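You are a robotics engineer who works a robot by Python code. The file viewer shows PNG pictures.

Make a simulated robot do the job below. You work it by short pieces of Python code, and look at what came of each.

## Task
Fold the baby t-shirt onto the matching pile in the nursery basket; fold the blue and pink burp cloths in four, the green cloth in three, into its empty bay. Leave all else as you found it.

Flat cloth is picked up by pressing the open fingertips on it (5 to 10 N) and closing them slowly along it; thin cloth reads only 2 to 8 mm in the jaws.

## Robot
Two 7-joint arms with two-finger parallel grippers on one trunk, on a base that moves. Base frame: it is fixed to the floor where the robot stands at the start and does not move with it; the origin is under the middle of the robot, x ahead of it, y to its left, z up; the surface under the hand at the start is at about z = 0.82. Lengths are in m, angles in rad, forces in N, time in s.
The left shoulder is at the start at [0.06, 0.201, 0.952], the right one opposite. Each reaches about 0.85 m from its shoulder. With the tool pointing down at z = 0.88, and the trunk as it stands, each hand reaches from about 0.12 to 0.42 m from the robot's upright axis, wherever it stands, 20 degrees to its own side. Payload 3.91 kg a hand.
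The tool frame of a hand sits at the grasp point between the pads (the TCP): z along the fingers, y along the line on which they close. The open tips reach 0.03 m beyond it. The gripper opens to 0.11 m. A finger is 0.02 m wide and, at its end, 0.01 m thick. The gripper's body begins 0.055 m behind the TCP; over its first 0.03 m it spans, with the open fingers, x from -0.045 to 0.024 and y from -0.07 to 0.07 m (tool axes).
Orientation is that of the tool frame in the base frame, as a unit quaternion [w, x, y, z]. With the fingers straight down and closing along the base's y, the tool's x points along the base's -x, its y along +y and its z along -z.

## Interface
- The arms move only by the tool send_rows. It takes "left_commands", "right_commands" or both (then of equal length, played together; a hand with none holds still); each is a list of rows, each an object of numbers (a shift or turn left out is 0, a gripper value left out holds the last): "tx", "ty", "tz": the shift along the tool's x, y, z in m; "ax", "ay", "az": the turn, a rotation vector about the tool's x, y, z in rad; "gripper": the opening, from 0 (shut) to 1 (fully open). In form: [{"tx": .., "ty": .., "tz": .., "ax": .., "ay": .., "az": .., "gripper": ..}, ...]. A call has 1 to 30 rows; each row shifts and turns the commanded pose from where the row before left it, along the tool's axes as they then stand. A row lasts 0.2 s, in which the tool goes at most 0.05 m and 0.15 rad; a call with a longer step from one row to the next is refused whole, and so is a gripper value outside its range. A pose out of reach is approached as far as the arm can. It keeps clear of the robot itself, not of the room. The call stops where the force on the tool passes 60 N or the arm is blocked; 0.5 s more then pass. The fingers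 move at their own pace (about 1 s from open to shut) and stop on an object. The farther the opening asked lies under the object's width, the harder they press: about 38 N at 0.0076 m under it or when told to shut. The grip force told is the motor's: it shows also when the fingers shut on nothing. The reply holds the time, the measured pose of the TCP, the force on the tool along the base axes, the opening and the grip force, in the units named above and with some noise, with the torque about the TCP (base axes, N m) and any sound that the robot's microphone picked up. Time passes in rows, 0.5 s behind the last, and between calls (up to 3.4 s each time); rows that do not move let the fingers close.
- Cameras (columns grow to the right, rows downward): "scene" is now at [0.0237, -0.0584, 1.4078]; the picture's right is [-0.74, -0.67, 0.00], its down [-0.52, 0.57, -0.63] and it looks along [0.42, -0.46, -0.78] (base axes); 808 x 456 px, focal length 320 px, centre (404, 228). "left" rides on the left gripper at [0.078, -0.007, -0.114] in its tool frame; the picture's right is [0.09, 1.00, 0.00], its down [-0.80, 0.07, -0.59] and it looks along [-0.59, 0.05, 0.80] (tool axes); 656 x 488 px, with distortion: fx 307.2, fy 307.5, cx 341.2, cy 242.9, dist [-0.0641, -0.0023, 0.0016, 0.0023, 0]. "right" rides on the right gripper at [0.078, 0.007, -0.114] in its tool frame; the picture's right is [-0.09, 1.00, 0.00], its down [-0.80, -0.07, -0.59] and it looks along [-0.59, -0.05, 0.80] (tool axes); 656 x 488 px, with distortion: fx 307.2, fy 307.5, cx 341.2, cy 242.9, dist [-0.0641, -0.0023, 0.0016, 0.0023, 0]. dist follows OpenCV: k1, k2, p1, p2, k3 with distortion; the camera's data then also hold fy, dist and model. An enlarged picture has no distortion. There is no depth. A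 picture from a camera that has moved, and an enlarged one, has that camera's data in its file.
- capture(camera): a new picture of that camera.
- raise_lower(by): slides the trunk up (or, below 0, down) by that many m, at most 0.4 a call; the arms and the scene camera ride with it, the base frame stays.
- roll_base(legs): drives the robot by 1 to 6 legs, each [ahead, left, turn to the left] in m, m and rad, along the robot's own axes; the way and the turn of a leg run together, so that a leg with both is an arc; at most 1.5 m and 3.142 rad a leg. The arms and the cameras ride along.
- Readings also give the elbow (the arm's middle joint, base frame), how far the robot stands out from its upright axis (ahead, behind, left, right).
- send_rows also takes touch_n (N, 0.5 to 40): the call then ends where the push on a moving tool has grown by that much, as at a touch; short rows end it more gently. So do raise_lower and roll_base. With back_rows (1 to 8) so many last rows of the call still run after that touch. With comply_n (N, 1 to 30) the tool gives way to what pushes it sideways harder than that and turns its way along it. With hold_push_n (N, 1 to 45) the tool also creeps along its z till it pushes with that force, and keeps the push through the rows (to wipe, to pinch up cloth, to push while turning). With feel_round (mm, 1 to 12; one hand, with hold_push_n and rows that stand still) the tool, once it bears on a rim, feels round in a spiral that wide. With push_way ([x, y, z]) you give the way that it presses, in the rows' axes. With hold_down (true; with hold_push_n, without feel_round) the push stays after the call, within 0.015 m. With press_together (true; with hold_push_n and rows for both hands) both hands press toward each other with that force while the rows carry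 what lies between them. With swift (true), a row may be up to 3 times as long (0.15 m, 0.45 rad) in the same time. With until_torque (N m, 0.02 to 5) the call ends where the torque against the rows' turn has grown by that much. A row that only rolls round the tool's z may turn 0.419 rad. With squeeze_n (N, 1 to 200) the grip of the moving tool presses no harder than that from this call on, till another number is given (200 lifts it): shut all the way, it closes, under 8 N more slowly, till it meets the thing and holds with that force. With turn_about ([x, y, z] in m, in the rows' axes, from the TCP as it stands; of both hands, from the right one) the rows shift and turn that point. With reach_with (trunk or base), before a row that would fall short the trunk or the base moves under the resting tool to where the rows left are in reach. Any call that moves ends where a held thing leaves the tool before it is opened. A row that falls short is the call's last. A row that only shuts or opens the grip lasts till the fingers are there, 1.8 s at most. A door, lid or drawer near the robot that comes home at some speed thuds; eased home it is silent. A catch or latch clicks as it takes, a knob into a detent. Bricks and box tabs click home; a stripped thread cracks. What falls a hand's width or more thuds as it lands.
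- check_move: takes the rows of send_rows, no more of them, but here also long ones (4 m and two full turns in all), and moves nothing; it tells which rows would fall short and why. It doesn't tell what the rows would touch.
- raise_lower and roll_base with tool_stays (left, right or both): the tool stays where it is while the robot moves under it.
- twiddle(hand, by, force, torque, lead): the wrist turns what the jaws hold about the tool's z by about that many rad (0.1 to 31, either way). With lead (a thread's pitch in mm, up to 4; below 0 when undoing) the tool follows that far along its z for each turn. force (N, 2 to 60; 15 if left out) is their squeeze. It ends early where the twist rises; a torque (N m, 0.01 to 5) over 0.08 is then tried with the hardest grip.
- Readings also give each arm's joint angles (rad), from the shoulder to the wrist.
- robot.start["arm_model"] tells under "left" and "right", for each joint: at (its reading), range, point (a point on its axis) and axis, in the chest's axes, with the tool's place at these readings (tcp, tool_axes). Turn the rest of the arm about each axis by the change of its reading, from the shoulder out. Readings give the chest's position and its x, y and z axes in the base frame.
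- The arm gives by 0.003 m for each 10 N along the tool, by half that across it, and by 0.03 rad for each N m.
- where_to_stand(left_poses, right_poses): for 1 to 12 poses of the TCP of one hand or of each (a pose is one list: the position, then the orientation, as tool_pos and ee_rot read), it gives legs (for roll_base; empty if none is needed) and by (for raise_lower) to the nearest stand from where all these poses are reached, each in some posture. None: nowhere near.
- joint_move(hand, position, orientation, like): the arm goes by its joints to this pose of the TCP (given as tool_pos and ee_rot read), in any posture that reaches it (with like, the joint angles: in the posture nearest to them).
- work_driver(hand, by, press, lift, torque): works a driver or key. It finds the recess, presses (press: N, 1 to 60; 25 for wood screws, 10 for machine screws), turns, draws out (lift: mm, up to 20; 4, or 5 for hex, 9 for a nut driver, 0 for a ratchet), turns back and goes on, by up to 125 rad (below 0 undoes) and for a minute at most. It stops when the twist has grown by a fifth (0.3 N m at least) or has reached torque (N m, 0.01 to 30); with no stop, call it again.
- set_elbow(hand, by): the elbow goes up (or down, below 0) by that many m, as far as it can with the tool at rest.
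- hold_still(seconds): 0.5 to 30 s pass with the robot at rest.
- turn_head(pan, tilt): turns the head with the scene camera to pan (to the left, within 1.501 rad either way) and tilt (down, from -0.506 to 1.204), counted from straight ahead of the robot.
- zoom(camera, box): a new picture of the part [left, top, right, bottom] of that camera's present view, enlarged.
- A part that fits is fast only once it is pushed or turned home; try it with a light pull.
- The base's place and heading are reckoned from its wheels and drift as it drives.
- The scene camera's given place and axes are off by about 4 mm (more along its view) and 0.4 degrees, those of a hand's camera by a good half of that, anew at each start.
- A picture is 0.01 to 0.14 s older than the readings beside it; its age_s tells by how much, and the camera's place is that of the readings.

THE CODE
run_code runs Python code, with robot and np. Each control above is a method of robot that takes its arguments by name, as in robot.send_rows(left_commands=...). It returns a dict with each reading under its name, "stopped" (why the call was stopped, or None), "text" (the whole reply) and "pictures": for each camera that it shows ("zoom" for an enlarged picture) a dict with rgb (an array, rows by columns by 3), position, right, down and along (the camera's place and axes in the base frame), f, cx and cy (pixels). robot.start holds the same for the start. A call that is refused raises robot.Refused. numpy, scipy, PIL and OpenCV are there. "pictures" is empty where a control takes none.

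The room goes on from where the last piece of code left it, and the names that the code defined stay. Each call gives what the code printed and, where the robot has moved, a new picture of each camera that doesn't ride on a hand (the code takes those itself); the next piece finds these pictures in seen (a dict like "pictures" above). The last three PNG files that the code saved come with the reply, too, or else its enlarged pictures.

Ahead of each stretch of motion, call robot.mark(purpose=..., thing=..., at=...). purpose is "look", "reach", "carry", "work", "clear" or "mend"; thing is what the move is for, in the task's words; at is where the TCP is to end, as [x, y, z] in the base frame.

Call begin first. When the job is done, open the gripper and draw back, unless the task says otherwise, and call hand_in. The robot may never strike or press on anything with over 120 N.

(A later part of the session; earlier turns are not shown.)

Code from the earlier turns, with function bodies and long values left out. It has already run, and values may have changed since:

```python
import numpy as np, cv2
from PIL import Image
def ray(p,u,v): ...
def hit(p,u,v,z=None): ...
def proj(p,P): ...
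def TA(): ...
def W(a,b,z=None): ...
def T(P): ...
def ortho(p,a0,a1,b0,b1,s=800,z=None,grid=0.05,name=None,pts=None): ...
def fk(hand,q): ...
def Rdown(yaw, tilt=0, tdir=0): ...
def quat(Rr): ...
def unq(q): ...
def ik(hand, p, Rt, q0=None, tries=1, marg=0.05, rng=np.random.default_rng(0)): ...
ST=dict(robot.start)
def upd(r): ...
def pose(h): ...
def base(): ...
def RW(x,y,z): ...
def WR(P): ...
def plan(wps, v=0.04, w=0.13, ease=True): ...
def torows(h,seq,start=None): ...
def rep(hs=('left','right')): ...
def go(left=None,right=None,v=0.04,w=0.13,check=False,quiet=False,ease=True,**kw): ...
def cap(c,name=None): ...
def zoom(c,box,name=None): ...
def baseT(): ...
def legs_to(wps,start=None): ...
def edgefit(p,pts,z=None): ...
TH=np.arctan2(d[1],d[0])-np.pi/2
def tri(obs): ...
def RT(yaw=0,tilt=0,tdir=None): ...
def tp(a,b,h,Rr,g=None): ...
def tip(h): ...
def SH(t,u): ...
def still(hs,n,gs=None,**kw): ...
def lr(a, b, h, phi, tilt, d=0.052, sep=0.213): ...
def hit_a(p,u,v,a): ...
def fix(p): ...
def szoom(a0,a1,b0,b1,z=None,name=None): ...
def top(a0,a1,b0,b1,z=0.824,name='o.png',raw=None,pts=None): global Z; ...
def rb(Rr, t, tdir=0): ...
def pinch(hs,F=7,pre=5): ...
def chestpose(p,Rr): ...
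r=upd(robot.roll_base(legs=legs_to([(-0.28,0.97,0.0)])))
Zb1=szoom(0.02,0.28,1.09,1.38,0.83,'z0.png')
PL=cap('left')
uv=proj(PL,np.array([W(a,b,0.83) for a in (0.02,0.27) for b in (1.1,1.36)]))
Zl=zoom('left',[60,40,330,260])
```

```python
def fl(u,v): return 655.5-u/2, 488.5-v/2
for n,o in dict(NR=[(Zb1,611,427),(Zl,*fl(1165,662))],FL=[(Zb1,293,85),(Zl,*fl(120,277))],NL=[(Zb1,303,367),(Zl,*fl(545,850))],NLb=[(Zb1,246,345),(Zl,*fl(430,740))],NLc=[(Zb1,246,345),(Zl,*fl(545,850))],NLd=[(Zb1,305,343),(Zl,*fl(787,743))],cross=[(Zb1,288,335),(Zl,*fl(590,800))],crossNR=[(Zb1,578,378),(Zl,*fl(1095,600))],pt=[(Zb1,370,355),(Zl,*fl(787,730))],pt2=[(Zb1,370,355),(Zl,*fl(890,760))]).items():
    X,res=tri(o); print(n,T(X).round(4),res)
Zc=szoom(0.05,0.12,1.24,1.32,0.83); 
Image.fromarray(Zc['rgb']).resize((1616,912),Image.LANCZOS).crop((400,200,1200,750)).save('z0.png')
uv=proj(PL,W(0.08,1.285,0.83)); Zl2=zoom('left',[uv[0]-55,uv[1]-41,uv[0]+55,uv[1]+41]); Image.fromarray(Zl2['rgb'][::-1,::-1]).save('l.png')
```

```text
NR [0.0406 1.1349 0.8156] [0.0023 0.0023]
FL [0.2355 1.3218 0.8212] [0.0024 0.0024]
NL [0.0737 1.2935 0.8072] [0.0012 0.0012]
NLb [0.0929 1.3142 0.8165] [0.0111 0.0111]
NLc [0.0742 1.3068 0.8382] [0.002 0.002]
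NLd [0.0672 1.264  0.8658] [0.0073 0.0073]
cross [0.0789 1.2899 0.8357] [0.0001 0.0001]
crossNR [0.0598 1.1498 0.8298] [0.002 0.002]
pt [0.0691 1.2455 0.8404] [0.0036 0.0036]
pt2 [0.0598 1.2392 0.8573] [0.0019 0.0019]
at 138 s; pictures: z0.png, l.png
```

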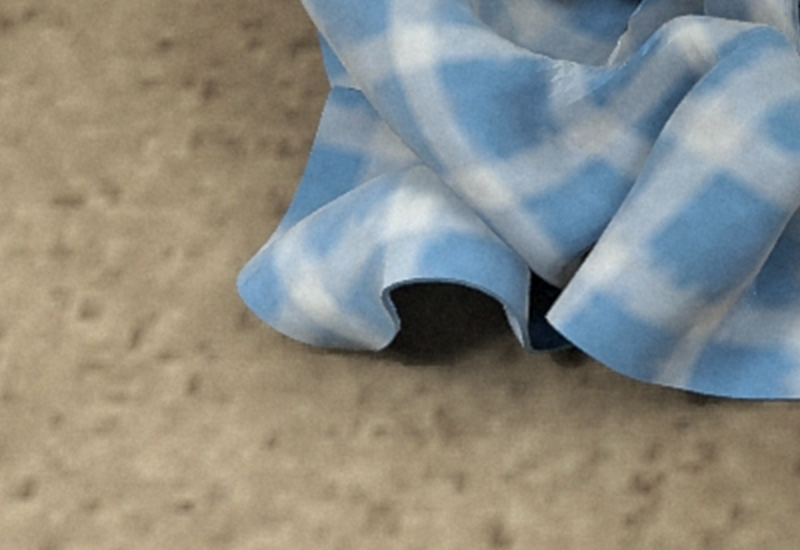

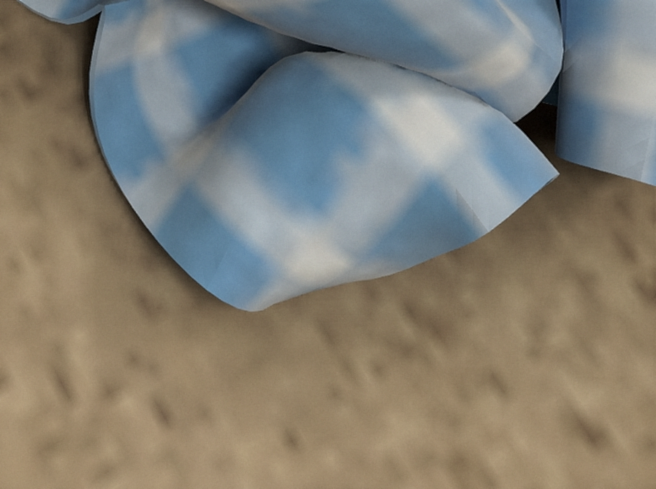

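```python
Rc=RT(np.pi/2-0.35,0)
Rw=[tp(0.11,0.95,0.16,RT(1.05,0),0.3),tp(0.06,1.135,0.07,Rc,0.3),tp(0.056,1.147,0.035,Rc,0.3)]
r=go(right=Rw,check=True)
if 'every row is in reach' in r['text']:
    robot.mark(purpose='reach',thing='blue burp cloth',at=list(Rw[-1][0]))
    go(right=Rw,v=[0.045,0.04,0.02])
    PR=cap('right','r.png')
    ortho(PR,0.0,0.14,1.08,1.22,s=5000,z=0.824,name='o.png',grid=0.01,pts=[(0.056,1.147)]);
```

```text
check 16 every row is in reach
right T [0.0563 1.1476 0.8847] F [ 0.  -0.1  0. ] w 0.0322 gf 0.0 elb [ 0.29 -0.07  1.27] q [-0.7   1.1   0.36  1.54 -0.67  0.95  0.19]
 err right [-0.7 -0.1 -0.3] 0.003 rows 16
["right joints allow a turn about the tool's z of: [3.84, -3.491]"]
at 142 s; pictures: scene, r.png, o.png
```

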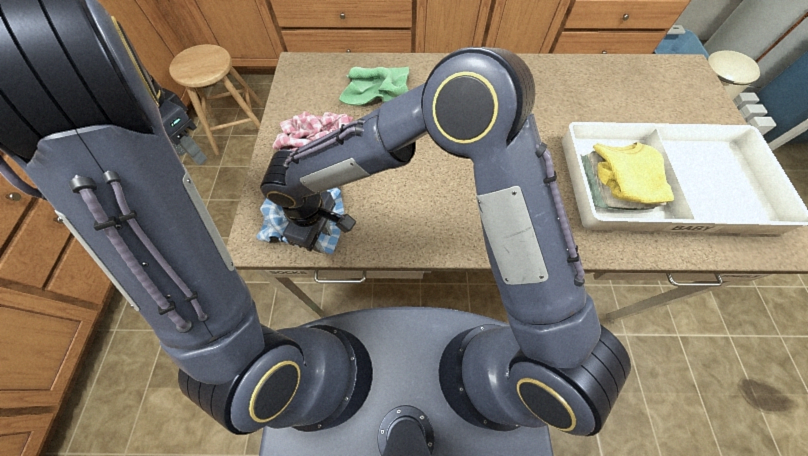

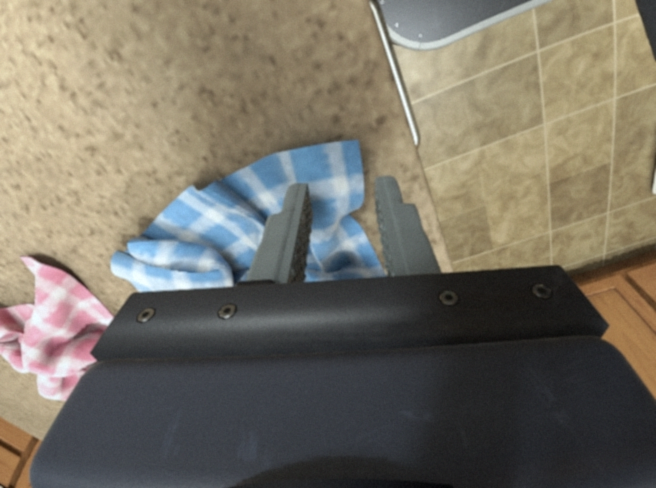

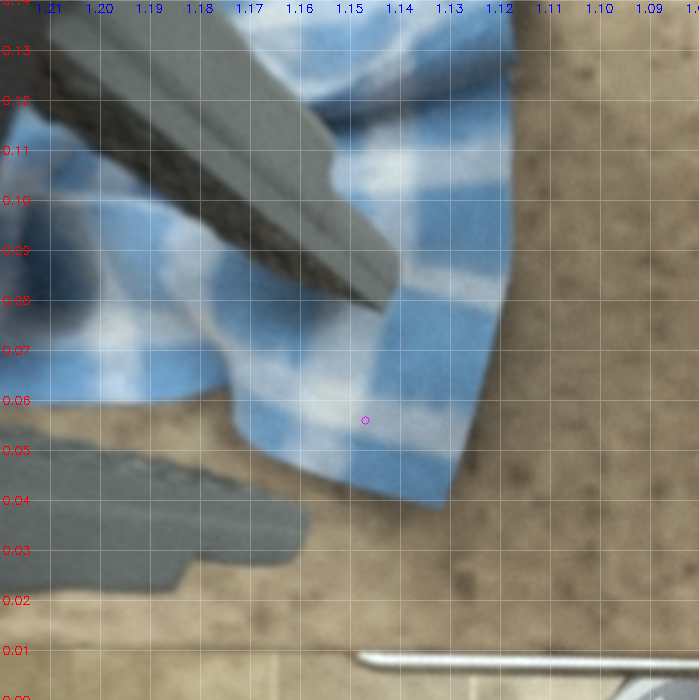

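```python
Rc=RT(np.pi/2-0.28,0)
go(right=[tp(0.0545,1.142,0.007,Rc)],v=0.014,quiet=True)
robot.mark(purpose='work',thing='blue burp cloth',at=list(pose('right')[0]))
pinch(['right'],F=7)
PR=cap('right','r.png'); PL=cap('left'); 
uv=proj(PL,W(0.07,1.2,0.83)); Zl2=zoom('left',[max(uv[0]-100,0),max(uv[1]-75,0),max(uv[0]-100,0)+200,max(uv[1]-75,0)+150]); Image.fromarray(Zl2['rgb'][::-1,::-1]).save('l.png')
```

```text
right tip [0.0562 1.142  0.0016] w 0.0023 gf 33.9 F [-0.5, 0.8, 6.7]
at 147 s; pictures: scene, r.png, l.png
```

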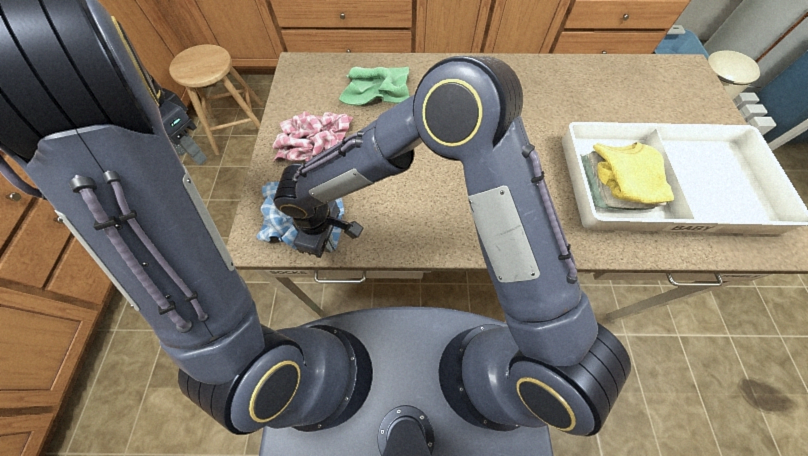

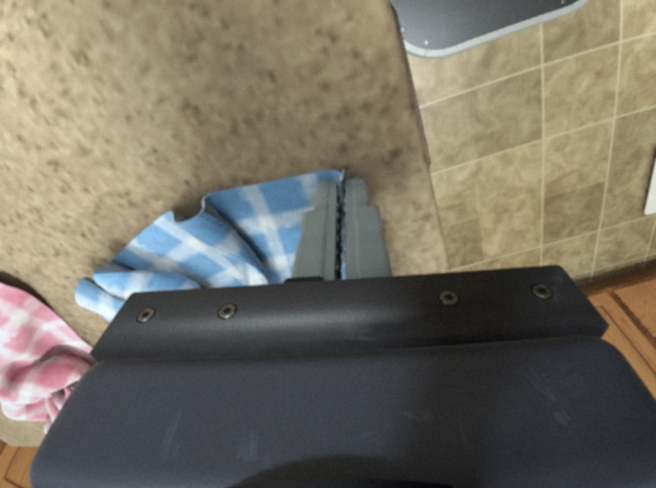

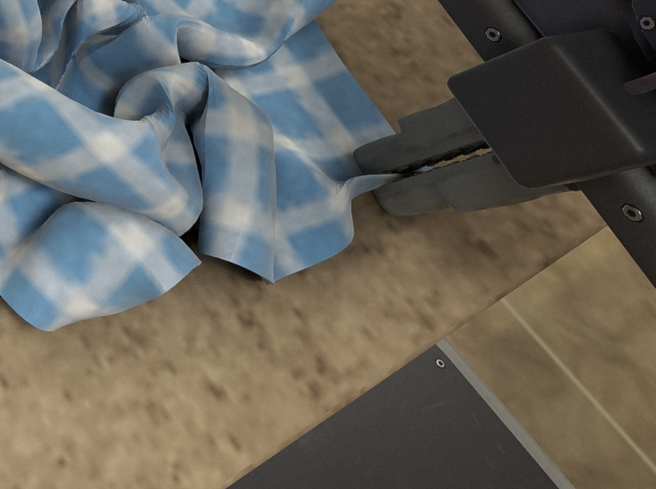

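```python
RL=RT(-np.pi/2,0); RR=RT(np.pi/2,0)
Rw=[tp(0.058,1.12,0.025,Rc),tp(0.075,1.0,0.055,RR),tp(0.10,0.85,0.055,RR)]
Lw=[tp(0.17,1.375,0.175,RT(-0.6,0),0.3),tp(0.14,1.33,0.16,RT(-1.1,0),0.3),tp(0.12,1.27,0.13,RL,0.3)]
r=go(Lw,Rw,check=True)
if 'every row is in reach' in r['text']:
    robot.mark(purpose='work',thing='blue burp cloth',at=list(Rw[-1][0]))
    go(Lw,Rw,v=[0.02,0.035,0.035])
    PR=cap('right','r.png'); PL=cap('left','l.png')
    top(0.0,0.35,0.8,1.35);
```

```text
check 10 every row is in reach
left T [0.1201 1.2704 0.9801] F [0.1 0.6 0.3] w 0.0331 gf 0.1 elb [0.16 0.25 1.38] q [-0.62  0.36 -0.94  1.94 -0.07  0.89 -1.8 ]
right T [0.0996 0.8499 0.9025] F [-0.3 -0.2  0. ] w 0.0023 gf 33.4 elb [ 0.25 -0.3   1.33] q [-0.01  0.58  0.35  2.08 -0.77  0.8  -0.64]
 err left [-0.4 -0.1  0.1] 0.005 rows 11
 err right [ 0.3 -0.2 -2.5] 0.005 rows 11
["left joints allow a turn about the tool's z of: [1.396, -5.934]", "right joints allow a turn about the tool's z of: [5.236, -2.618]"]
at 150 s; pictures: scene, r.png, l.png, o.png
```

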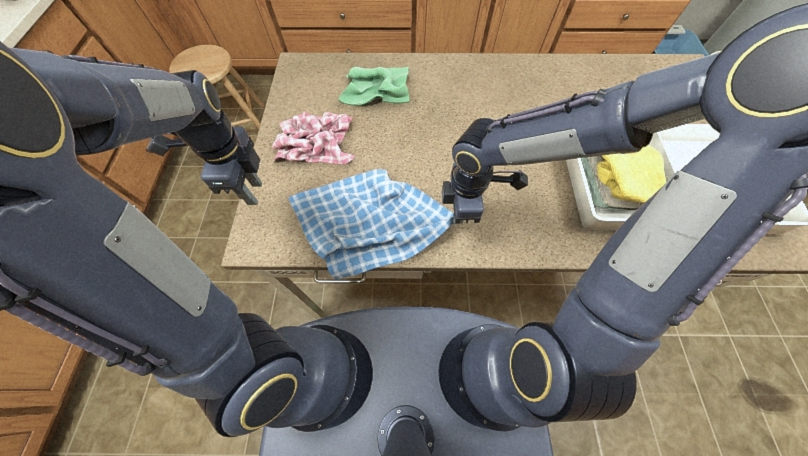

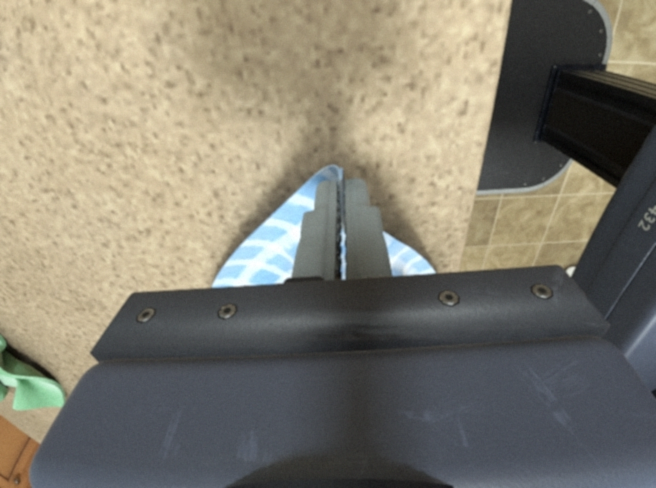

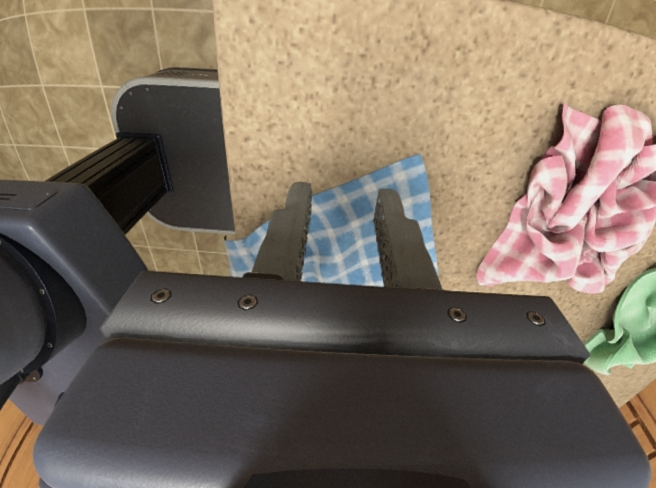

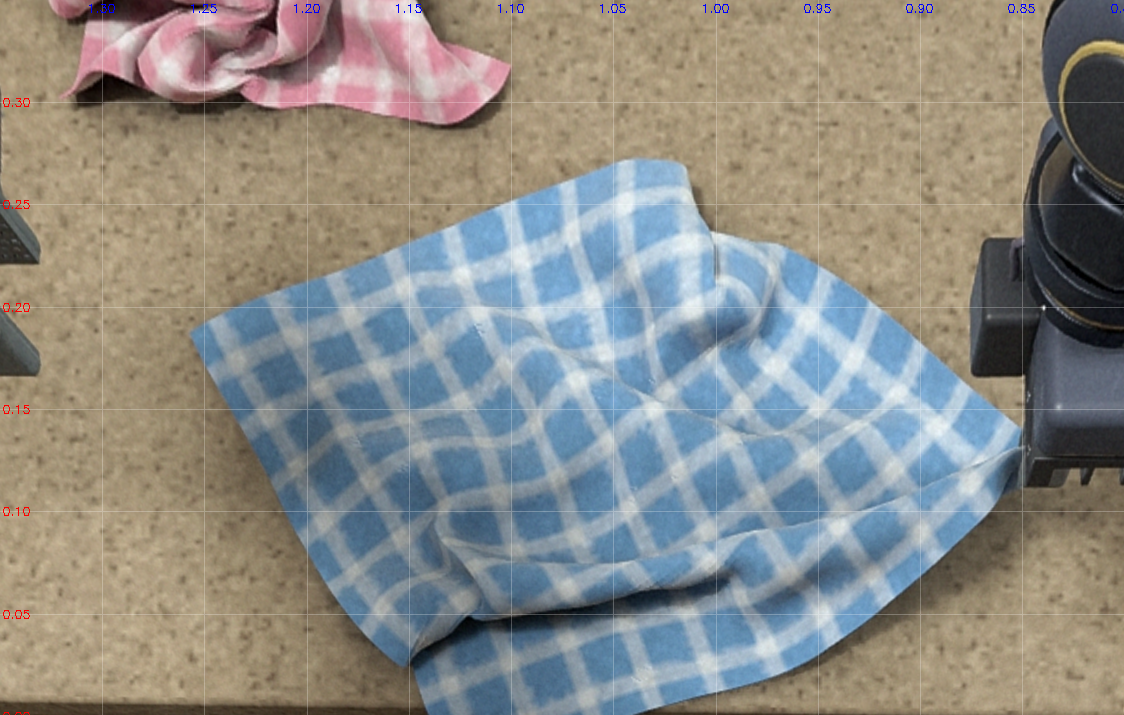

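```python
Rc=RT(-np.pi/2+0.15,0)
Lw=[tp(0.225,1.075,0.075,Rc,0.3),tp(0.252,1.027,0.035,Rc,0.3)]
robot.mark(purpose='reach',thing='blue burp cloth',at=list(Lw[-1][0]))
go(Lw,v=[0.04,0.025])
PL=cap('left','l.png')
ortho(PL,0.19,0.33,0.95,1.09,s=5000,z=0.824,name='o.png',grid=0.01,pts=[(0.252,1.027)]);
```

```text
left T [0.2525 1.0264 0.8852] F [0.2 0.8 0.2] w 0.0331 gf 0.1 elb [0.28 0.08 1.29] q [-0.71  1.04 -0.67  1.45  0.3   0.89 -1.32]
 err left [0.1 0.8 0.2] 0.003 rows 10
["left joints allow a turn about the tool's z of: [2.443, -4.887]"]
at 153 s; pictures: scene, l.png, o.png
```

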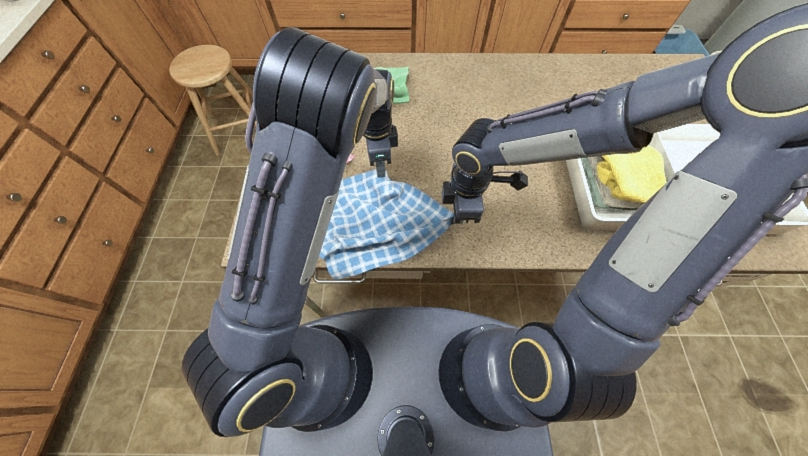

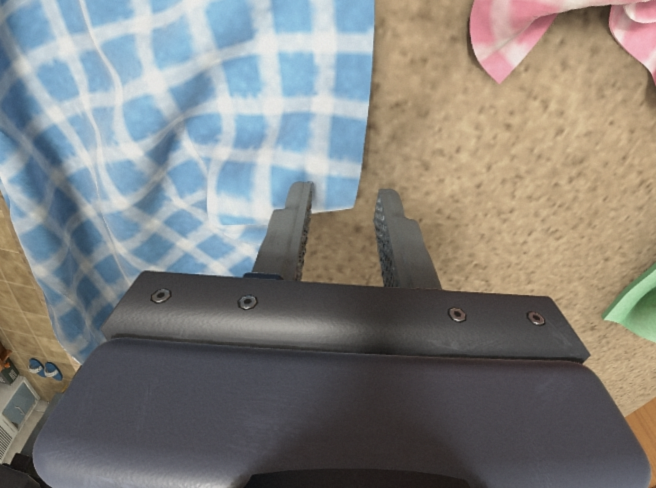

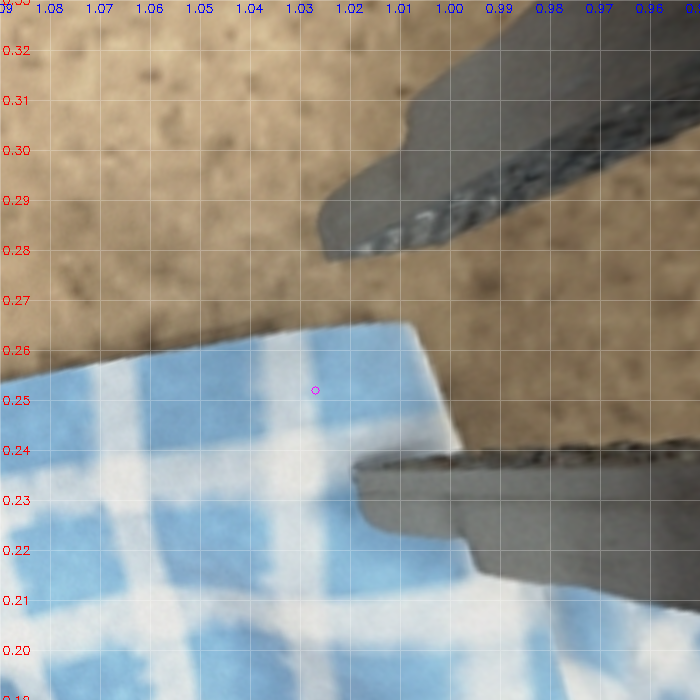

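```python
go([tp(0.2515,1.025,0.007,Rc)],v=0.014,quiet=True)
robot.mark(purpose='work',thing='blue burp cloth',at=list(pose('left')[0]))
pinch(['left'],F=7)
PL=cap('left','l.png')
```

```text
left tip [0.2517 1.0253 0.0032] w 0.0066 gf 6.0 F [-1.0, -1.0, 7.2]
at 162 s; pictures: scene, l.png
```

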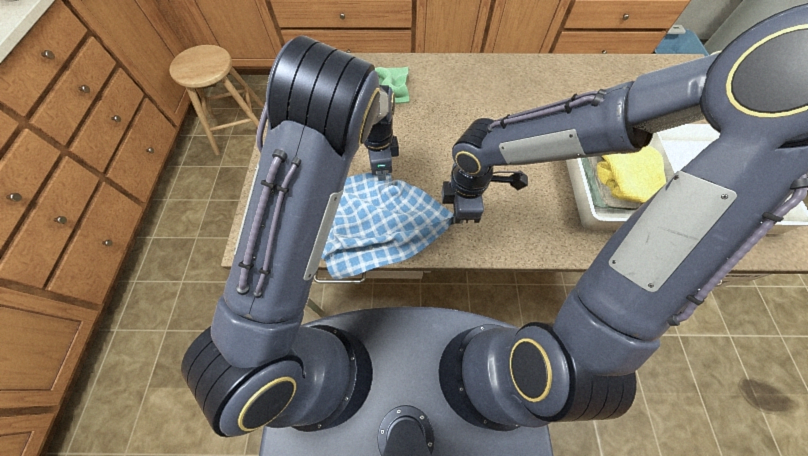

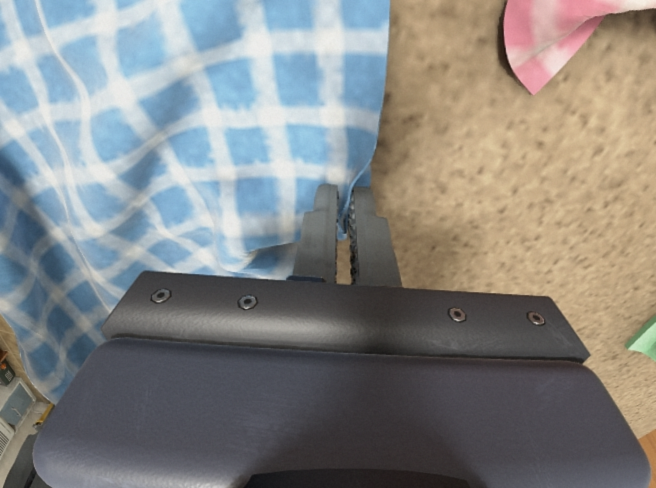

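```python
Lw=[tp(0.257,1.015,0.025,Rc),tp(0.285,0.94,0.035,Rc),tp(0.315,0.875,0.02,Rc)]
Rw=[tp(0.103,0.838,0.05,RR),tp(0.125,0.755,0.04,RR),tp(0.15,0.68,0.035,RR)]
r=go(Lw,Rw,check=True)
if 'every row is in reach' in r['text']:
    robot.mark(purpose='mend',thing='blue burp cloth',at=list(Lw[-1][0]))
    go(Lw,Rw,v=[0.015,0.03,0.03])
    still(['left'],2,gs=[0.2,0.3])
    Lw=[tp(0.31,0.88,0.06,Rc,0.3),tp(0.2,0.98,0.12,RL),tp(0.09,1.06,0.12,RL)]
    robot.mark(purpose='reach',thing='blue burp cloth',at=list(Lw[-1][0]))
    go(Lw,v=[0.025,0.04,0.04])
    PL=cap('left','l.png')
    top(0.0,0.4,0.62,1.2);
```

```text
check 6 every row is in reach
left T [0.3145 0.8757 0.8683] F [0.2 0.7 0.4] w 0.0021 gf 38.1 elb [0.32 0.02 1.18] q [-0.69  1.41 -0.61  0.77  0.32  1.21 -1.04]
right T [0.1504 0.6805 0.8853] F [-0.1 -0.2 -0.2] w 0.0023 gf 33.3 elb [ 0.22 -0.37  1.31] q [ 0.44  0.54  0.32  1.91 -0.75  0.8  -1.19]
 err left [-0.2 -0.8 -1.7] 0.005 rows 9
 err right [-0.7  0.1  0.3] 0.004 rows 9
["left joints allow a turn about the tool's z of: [2.094, -4.189]", "right joints allow a turn about the tool's z of: [5.585, -2.094]"]
left T [0.0896 1.0597 0.969 ] F [-0.1  0.7  0.3] w 0.0331 gf 0.1 elb [0.14 0.15 1.38] q [-1.1   0.55 -0.83  2.04  0.08  0.83 -1.3 ]
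 err left [ 0.5 -0.1 -1. ] 0.0 rows 11
["left joints allow a turn about the tool's z of: [2.094, -5.236]"]
at 169 s; pictures: scene, l.png, o.png
```

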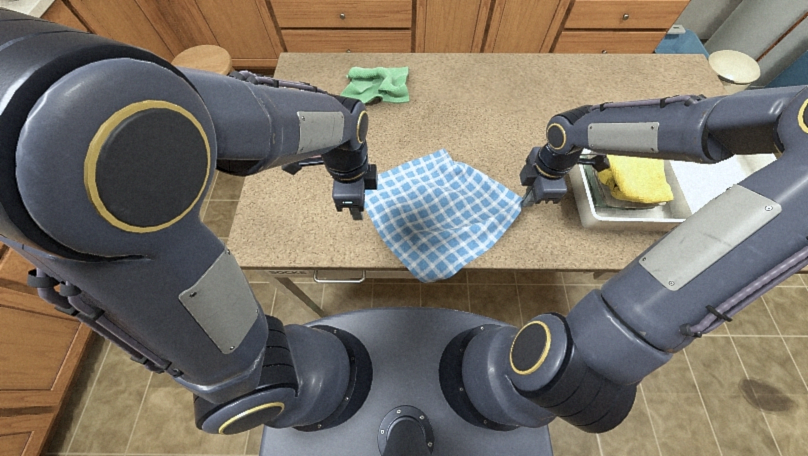

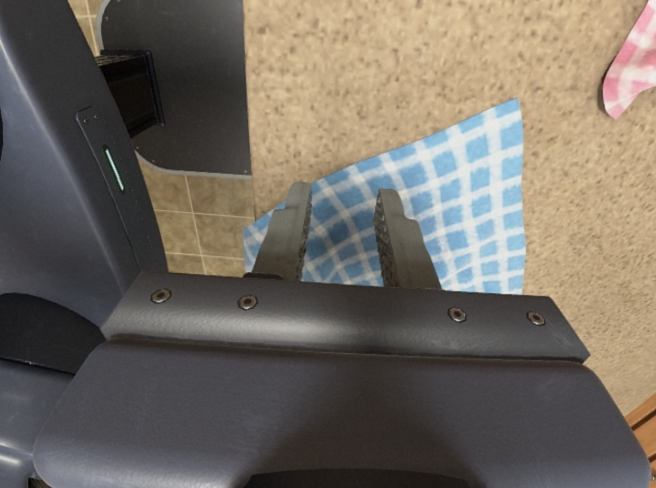

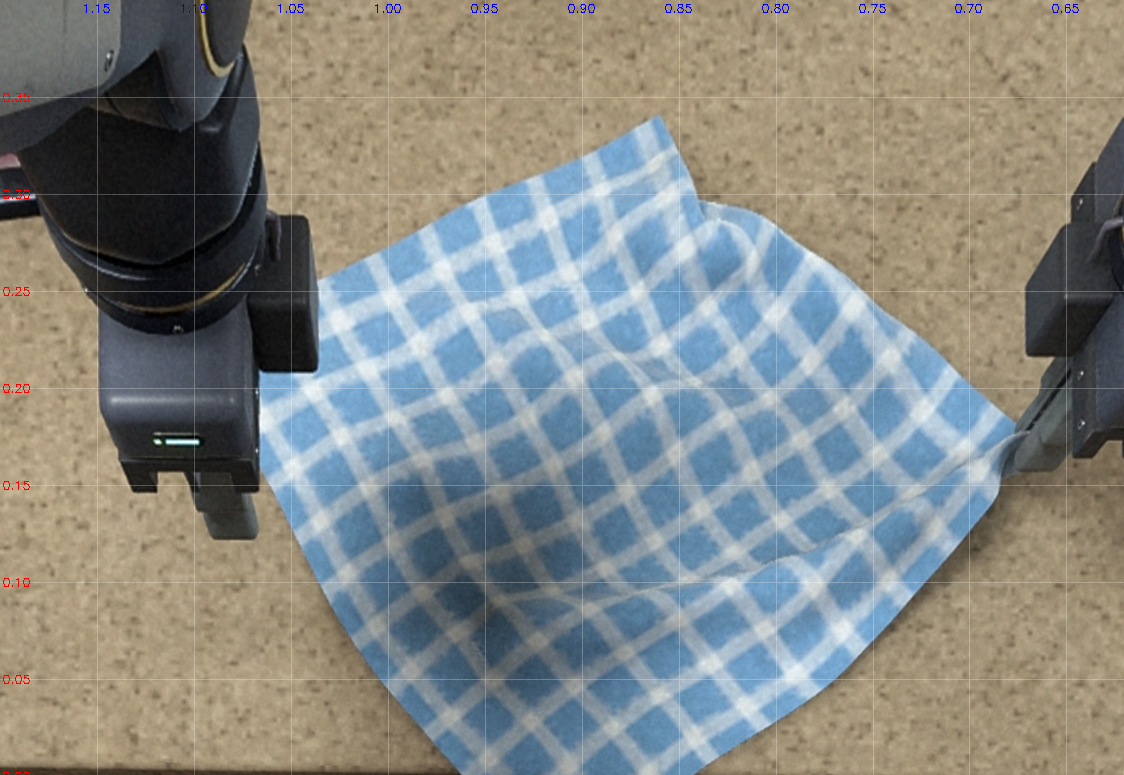

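```python
robot.mark(purpose='mend',thing='blue burp cloth',at=list(W(0.3,0.66,0.92)))
go(right=[tp(0.21,0.655,0.07,RR),tp(0.305,0.665,0.075,RR)],v=0.03)
PL=cap('left','l.png')
top(0.0,0.4,0.62,1.2);
```

```text
right T [0.3046 0.6645 0.9246] F [ 0.  -0.5 -0.2] w 0.0023 gf 34.0 elb [ 0.3  -0.36  1.25] q [ 0.33  0.83  0.35  1.21 -0.66  1.19 -1.39]
 err right [ 0.7 -0.  -0.4] 0.002 rows 7
["right joints allow a turn about the tool's z of: [5.236, -1.745]"]
at 171 s; pictures: scene, l.png, o.png
```

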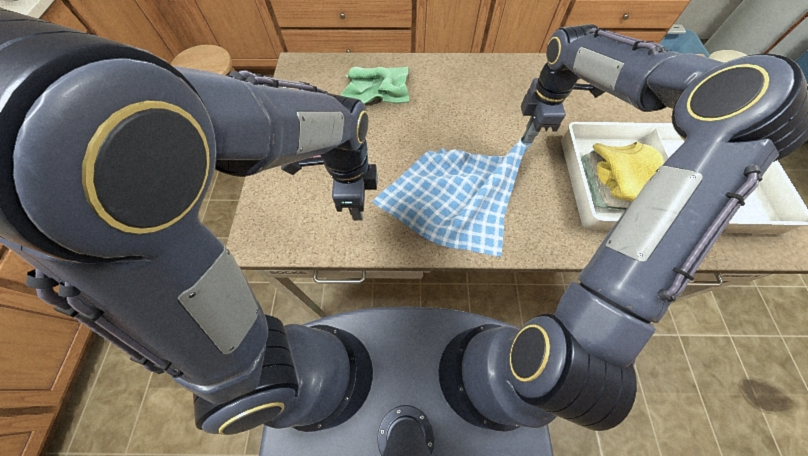

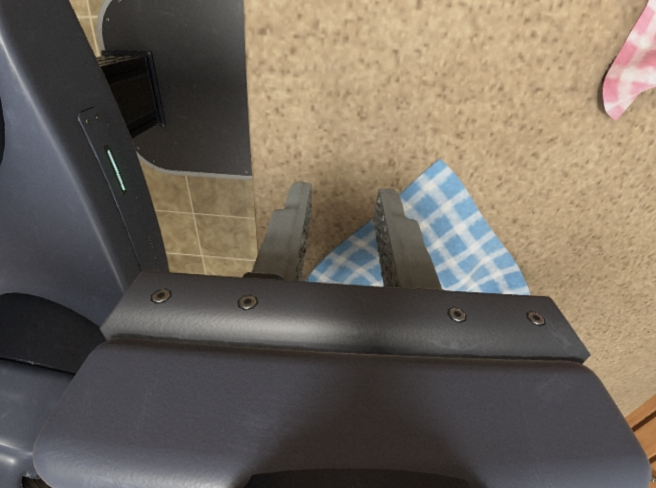

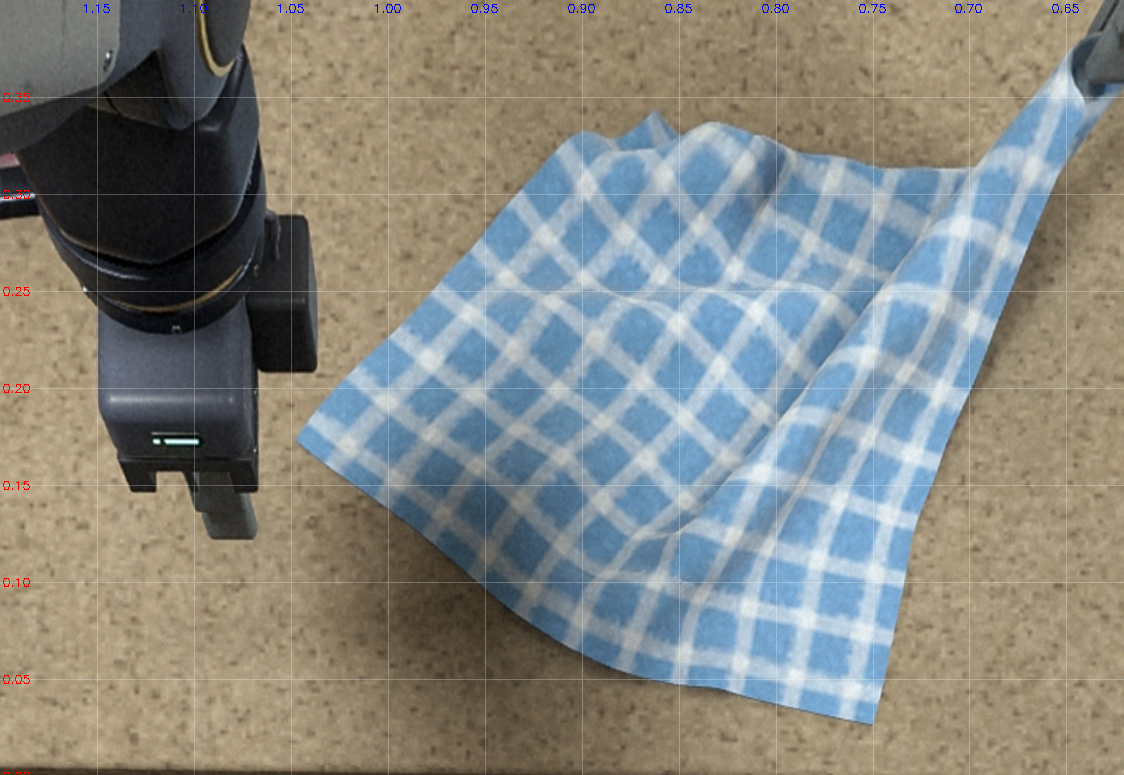

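```python
robot.mark(purpose='reach',thing='blue burp cloth',at=list(W(0.043,0.76,0.86)))
r=upd(robot.roll_base(legs=legs_to([(-0.28,0.86,0.0)]),tool_stays='right')); print(r['stopped'],baseT())
Rc=RT(-0.18,0)
Lw=[tp(0.05,0.79,0.08,RT(-0.4,0),0.3),tp(0.043,0.76,0.035,Rc,0.3)]
r=go(Lw,check=True)
if 'every row is in reach' in r['text']:
    go(Lw,v=[0.04,0.025])
    PL=cap('left','l.png')
    ortho(PL,-0.02,0.12,0.69,0.83,s=5000,z=0.823,name='o.png',grid=0.01,pts=[(0.043,0.76)]);
```

```text
None [-0.27714857  0.86153035 -0.00517298]
check 12 every row is in reach
left T [0.0432 0.7599 0.8845] F [ 0.4  0.7 -0.1] w 0.0331 gf 0.1 elb [ 0.1  -0.04  1.3 ] q [-1.45  1.14 -0.83  1.82  0.73  0.85  0.11]
 err left [-0.1  0.2 -0.5] 0.004 rows 13
["left joints allow a turn about the tool's z of: [4.538, -1.92]"]
at 177 s; pictures: scene, l.png, o.png
```

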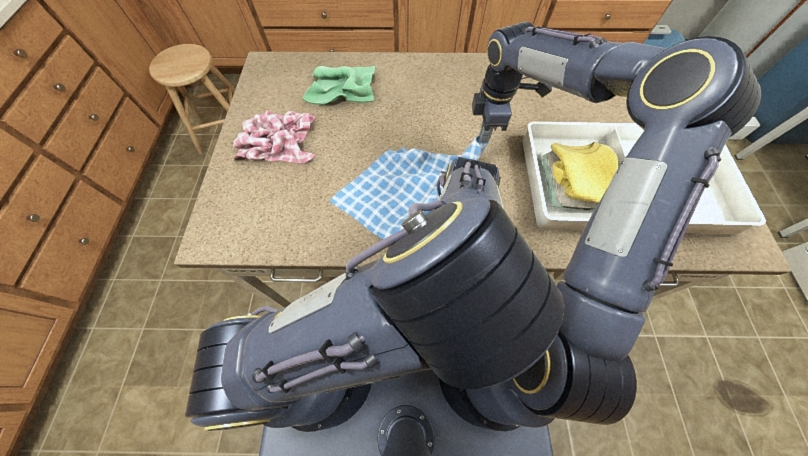

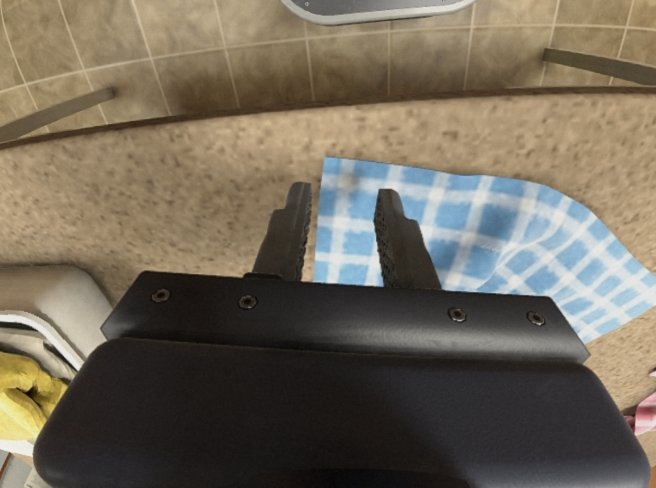

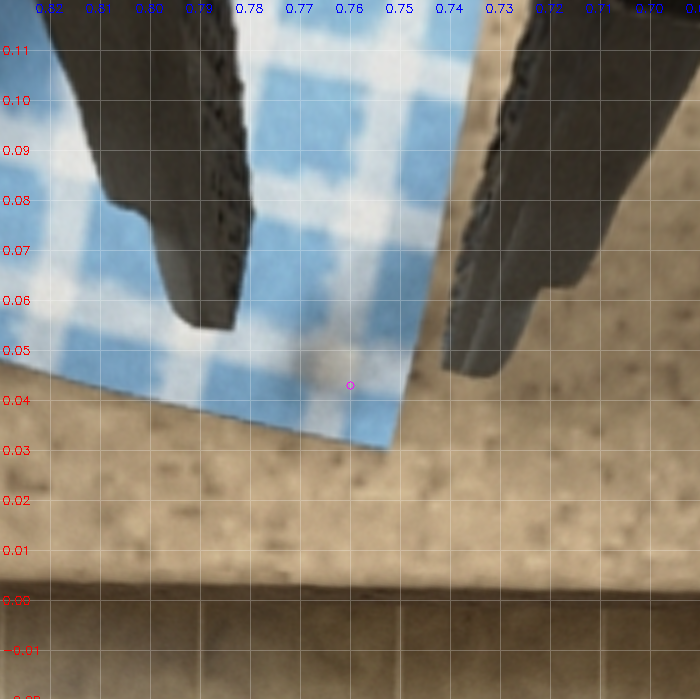

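```python
Rc=RT(-0.22,0)
go([tp(0.046,0.761,0.007,Rc)],v=0.014,quiet=True)
robot.mark(purpose='work',thing='blue burp cloth',at=list(pose('left')[0]))
pinch(['left'],F=7)
PL=cap('left','l.png')
print(np.linalg.norm(tip('left')-tip('right')))
```

```text
left tip [0.0468 0.7613 0.0015] w 0.0023 gf 37.9 F [-2.0, -0.8, 8.8]
0.285076664402274
at 182 s; pictures: scene, l.png
```

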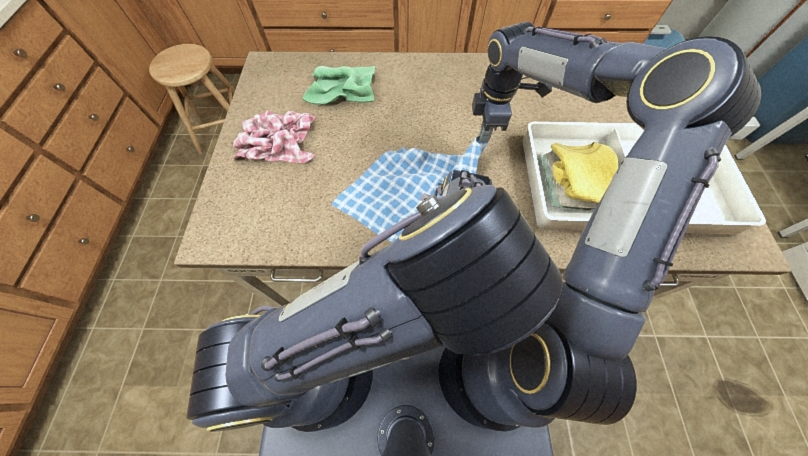

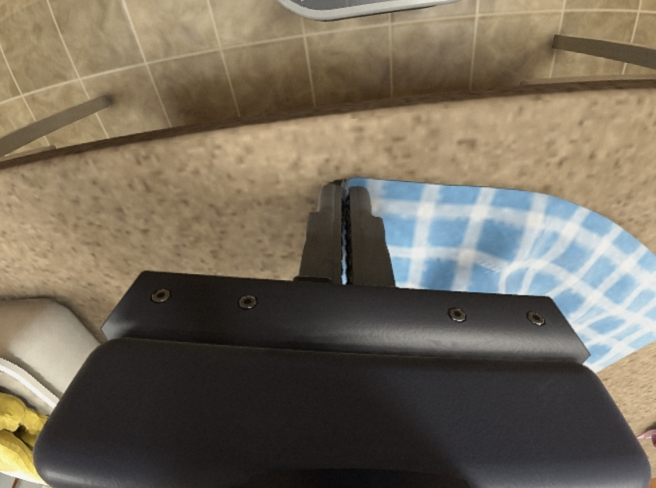

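```python
def two(a,b,h,sep,ang=0,tilt=0,dh=0,yl=None,yr=None):
    # edge middle at (a,b,h); ang turns the edge (left hand toward me when positive)
    d=np.array([-np.sin(ang),np.cos(ang)])*np.sqrt(sep**2-dh**2)/2
    l=tp(a+d[0],b+d[1],h+dh/2,rb(RT(-np.pi/2+(ang if yl is None else yl),0),tilt))
    r=tp(a-d[0],b-d[1],h-dh/2,rb(RT(np.pi/2+(ang if yr is None else yr),0),tilt))
    return l,r
def go2(wp,**kw):
    Lw,Rw=[w[0] for w in wp],[w[1] for w in wp]
    r=go(Lw,Rw,check=True,**{k:v for k,v in kw.items() if k in('v','w')})
    if 'every row is in reach' in r['text']: return go(Lw,Rw,**kw)
    print('NOT MOVED')
wp=[two(0.185,0.72,0.09,0.284,1.15,0,dh=-0.04,yr=0.1),two(0.24,0.79,0.24,0.284,0.6,0.2,yr=0.2),two(0.32,0.86,0.325,0.286,0,0.45)]
robot.mark(purpose='work',thing='blue burp cloth',at=list(wp[-1][0][0]))
go2(wp,v=[0.025,0.035,0.035])
PL=cap('left','l.png'); PR=cap('right','r.png')
Z=zoom('scene',[250,0,560,175],'z0.png')
```

```text
check 17 every row is in reach
left T [0.307  1.0031 1.1687] F [0.4 0.8 0.5] w 0.0023 gf 38.2 elb [0.18 0.17 1.37] q [-0.85  0.58 -0.86  1.25  0.04  1.06 -1.48]
right T [0.3068 0.7171 1.1721] F [-0.6 -0.2  0.1] w 0.0023 gf 33.3 elb [ 0.22 -0.29  1.34] q [-0.09  0.49  0.41  1.24 -0.72  1.22 -1.05]
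 err left [-0.1 -0.  -3.3] 0.006 rows 17
 err right [-0.  -0.2  0.1] 0.002 rows 17
["left joints allow a turn about the tool's z of: [1.745, -5.061]", "right joints allow a turn about the tool's z of: [4.887, -2.094]"]
at 188 s; pictures: scene, l.png, r.png, z0.png
```

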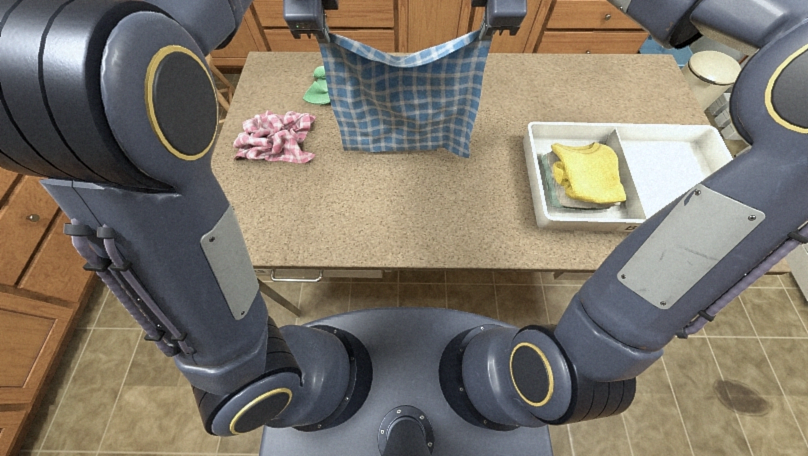

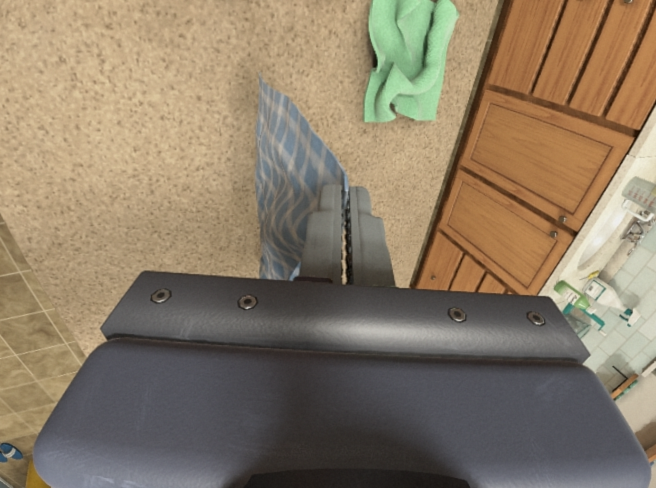

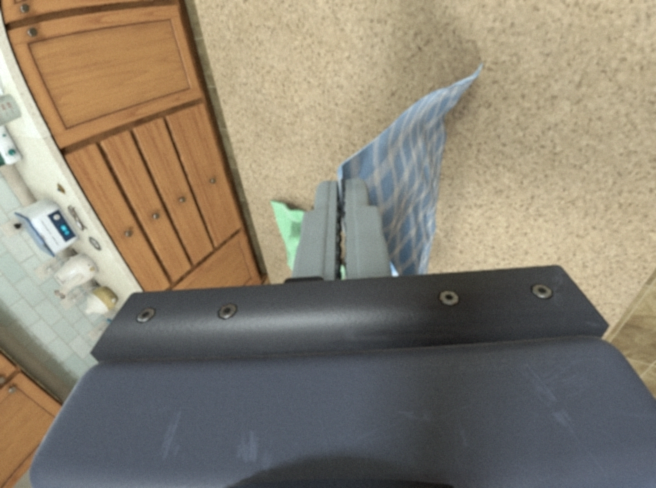

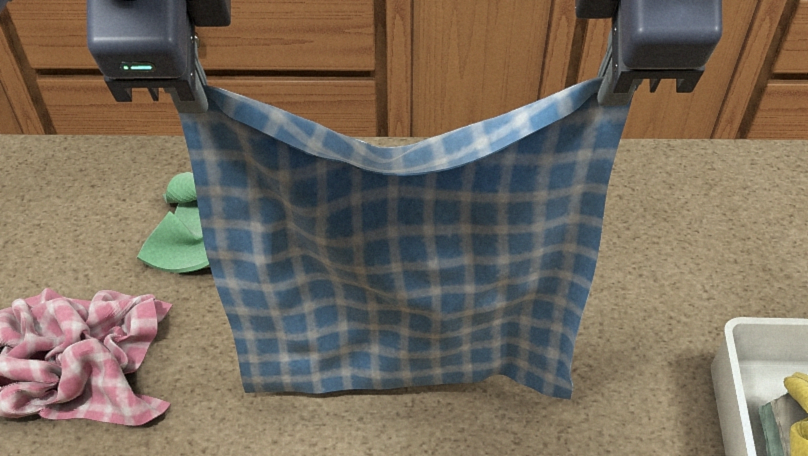

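```python
Zf=fix(Z)
for u,v in ((244,392),(572,399),(400,388)): print(T(hit(Zf,u,v,0.825)).round(3))
wp=[two(0.305,0.86,0.325,0.303,0,0.42),two(0.27,0.86,0.295,0.304,0,0.35),two(0.18,0.86,0.225,0.304,0,0.2),two(0.07,0.86,0.135,0.304,0,0.0)]
robot.mark(purpose='work',thing='blue burp cloth',at=list(wp[-1][0][0]))
go2(wp,v=[0.015,0.025,0.03,0.03])
PL=cap('left','l.png'); PR=cap('right','r.png')
top(0.0,0.4,0.62,1.1);
```

```text
[0.331 1.025 0.825]
[0.32  0.688 0.825]
[0.335 0.864 0.825]
check 13 every row is in reach
left T [0.0688 1.0127 0.9851] F [0.1 0.4 0.3] w 0.0023 gf 38.1 elb [0.11 0.21 1.39] q [-1.1   0.37 -0.93  2.12 -0.07  0.86 -1.33]
right T [0.0692 0.7083 0.9845] F [-0.2 -0.2 -0.1] w 0.0023 gf 33.5 elb [ 0.15 -0.31  1.37] q [ 0.04  0.26  0.39  2.12 -0.52  0.97 -0.89]
 err left [ 0.2 -1.4  0.1] 0.004 rows 13
 err right [ 0.2 -0.8 -0.5] 0.004 rows 13
["left joints allow a turn about the tool's z of: [1.92, -5.585]", "right joints allow a turn about the tool's z of: [4.014, -2.793]"]
at 192 s; pictures: scene, l.png, r.png, o.png
```

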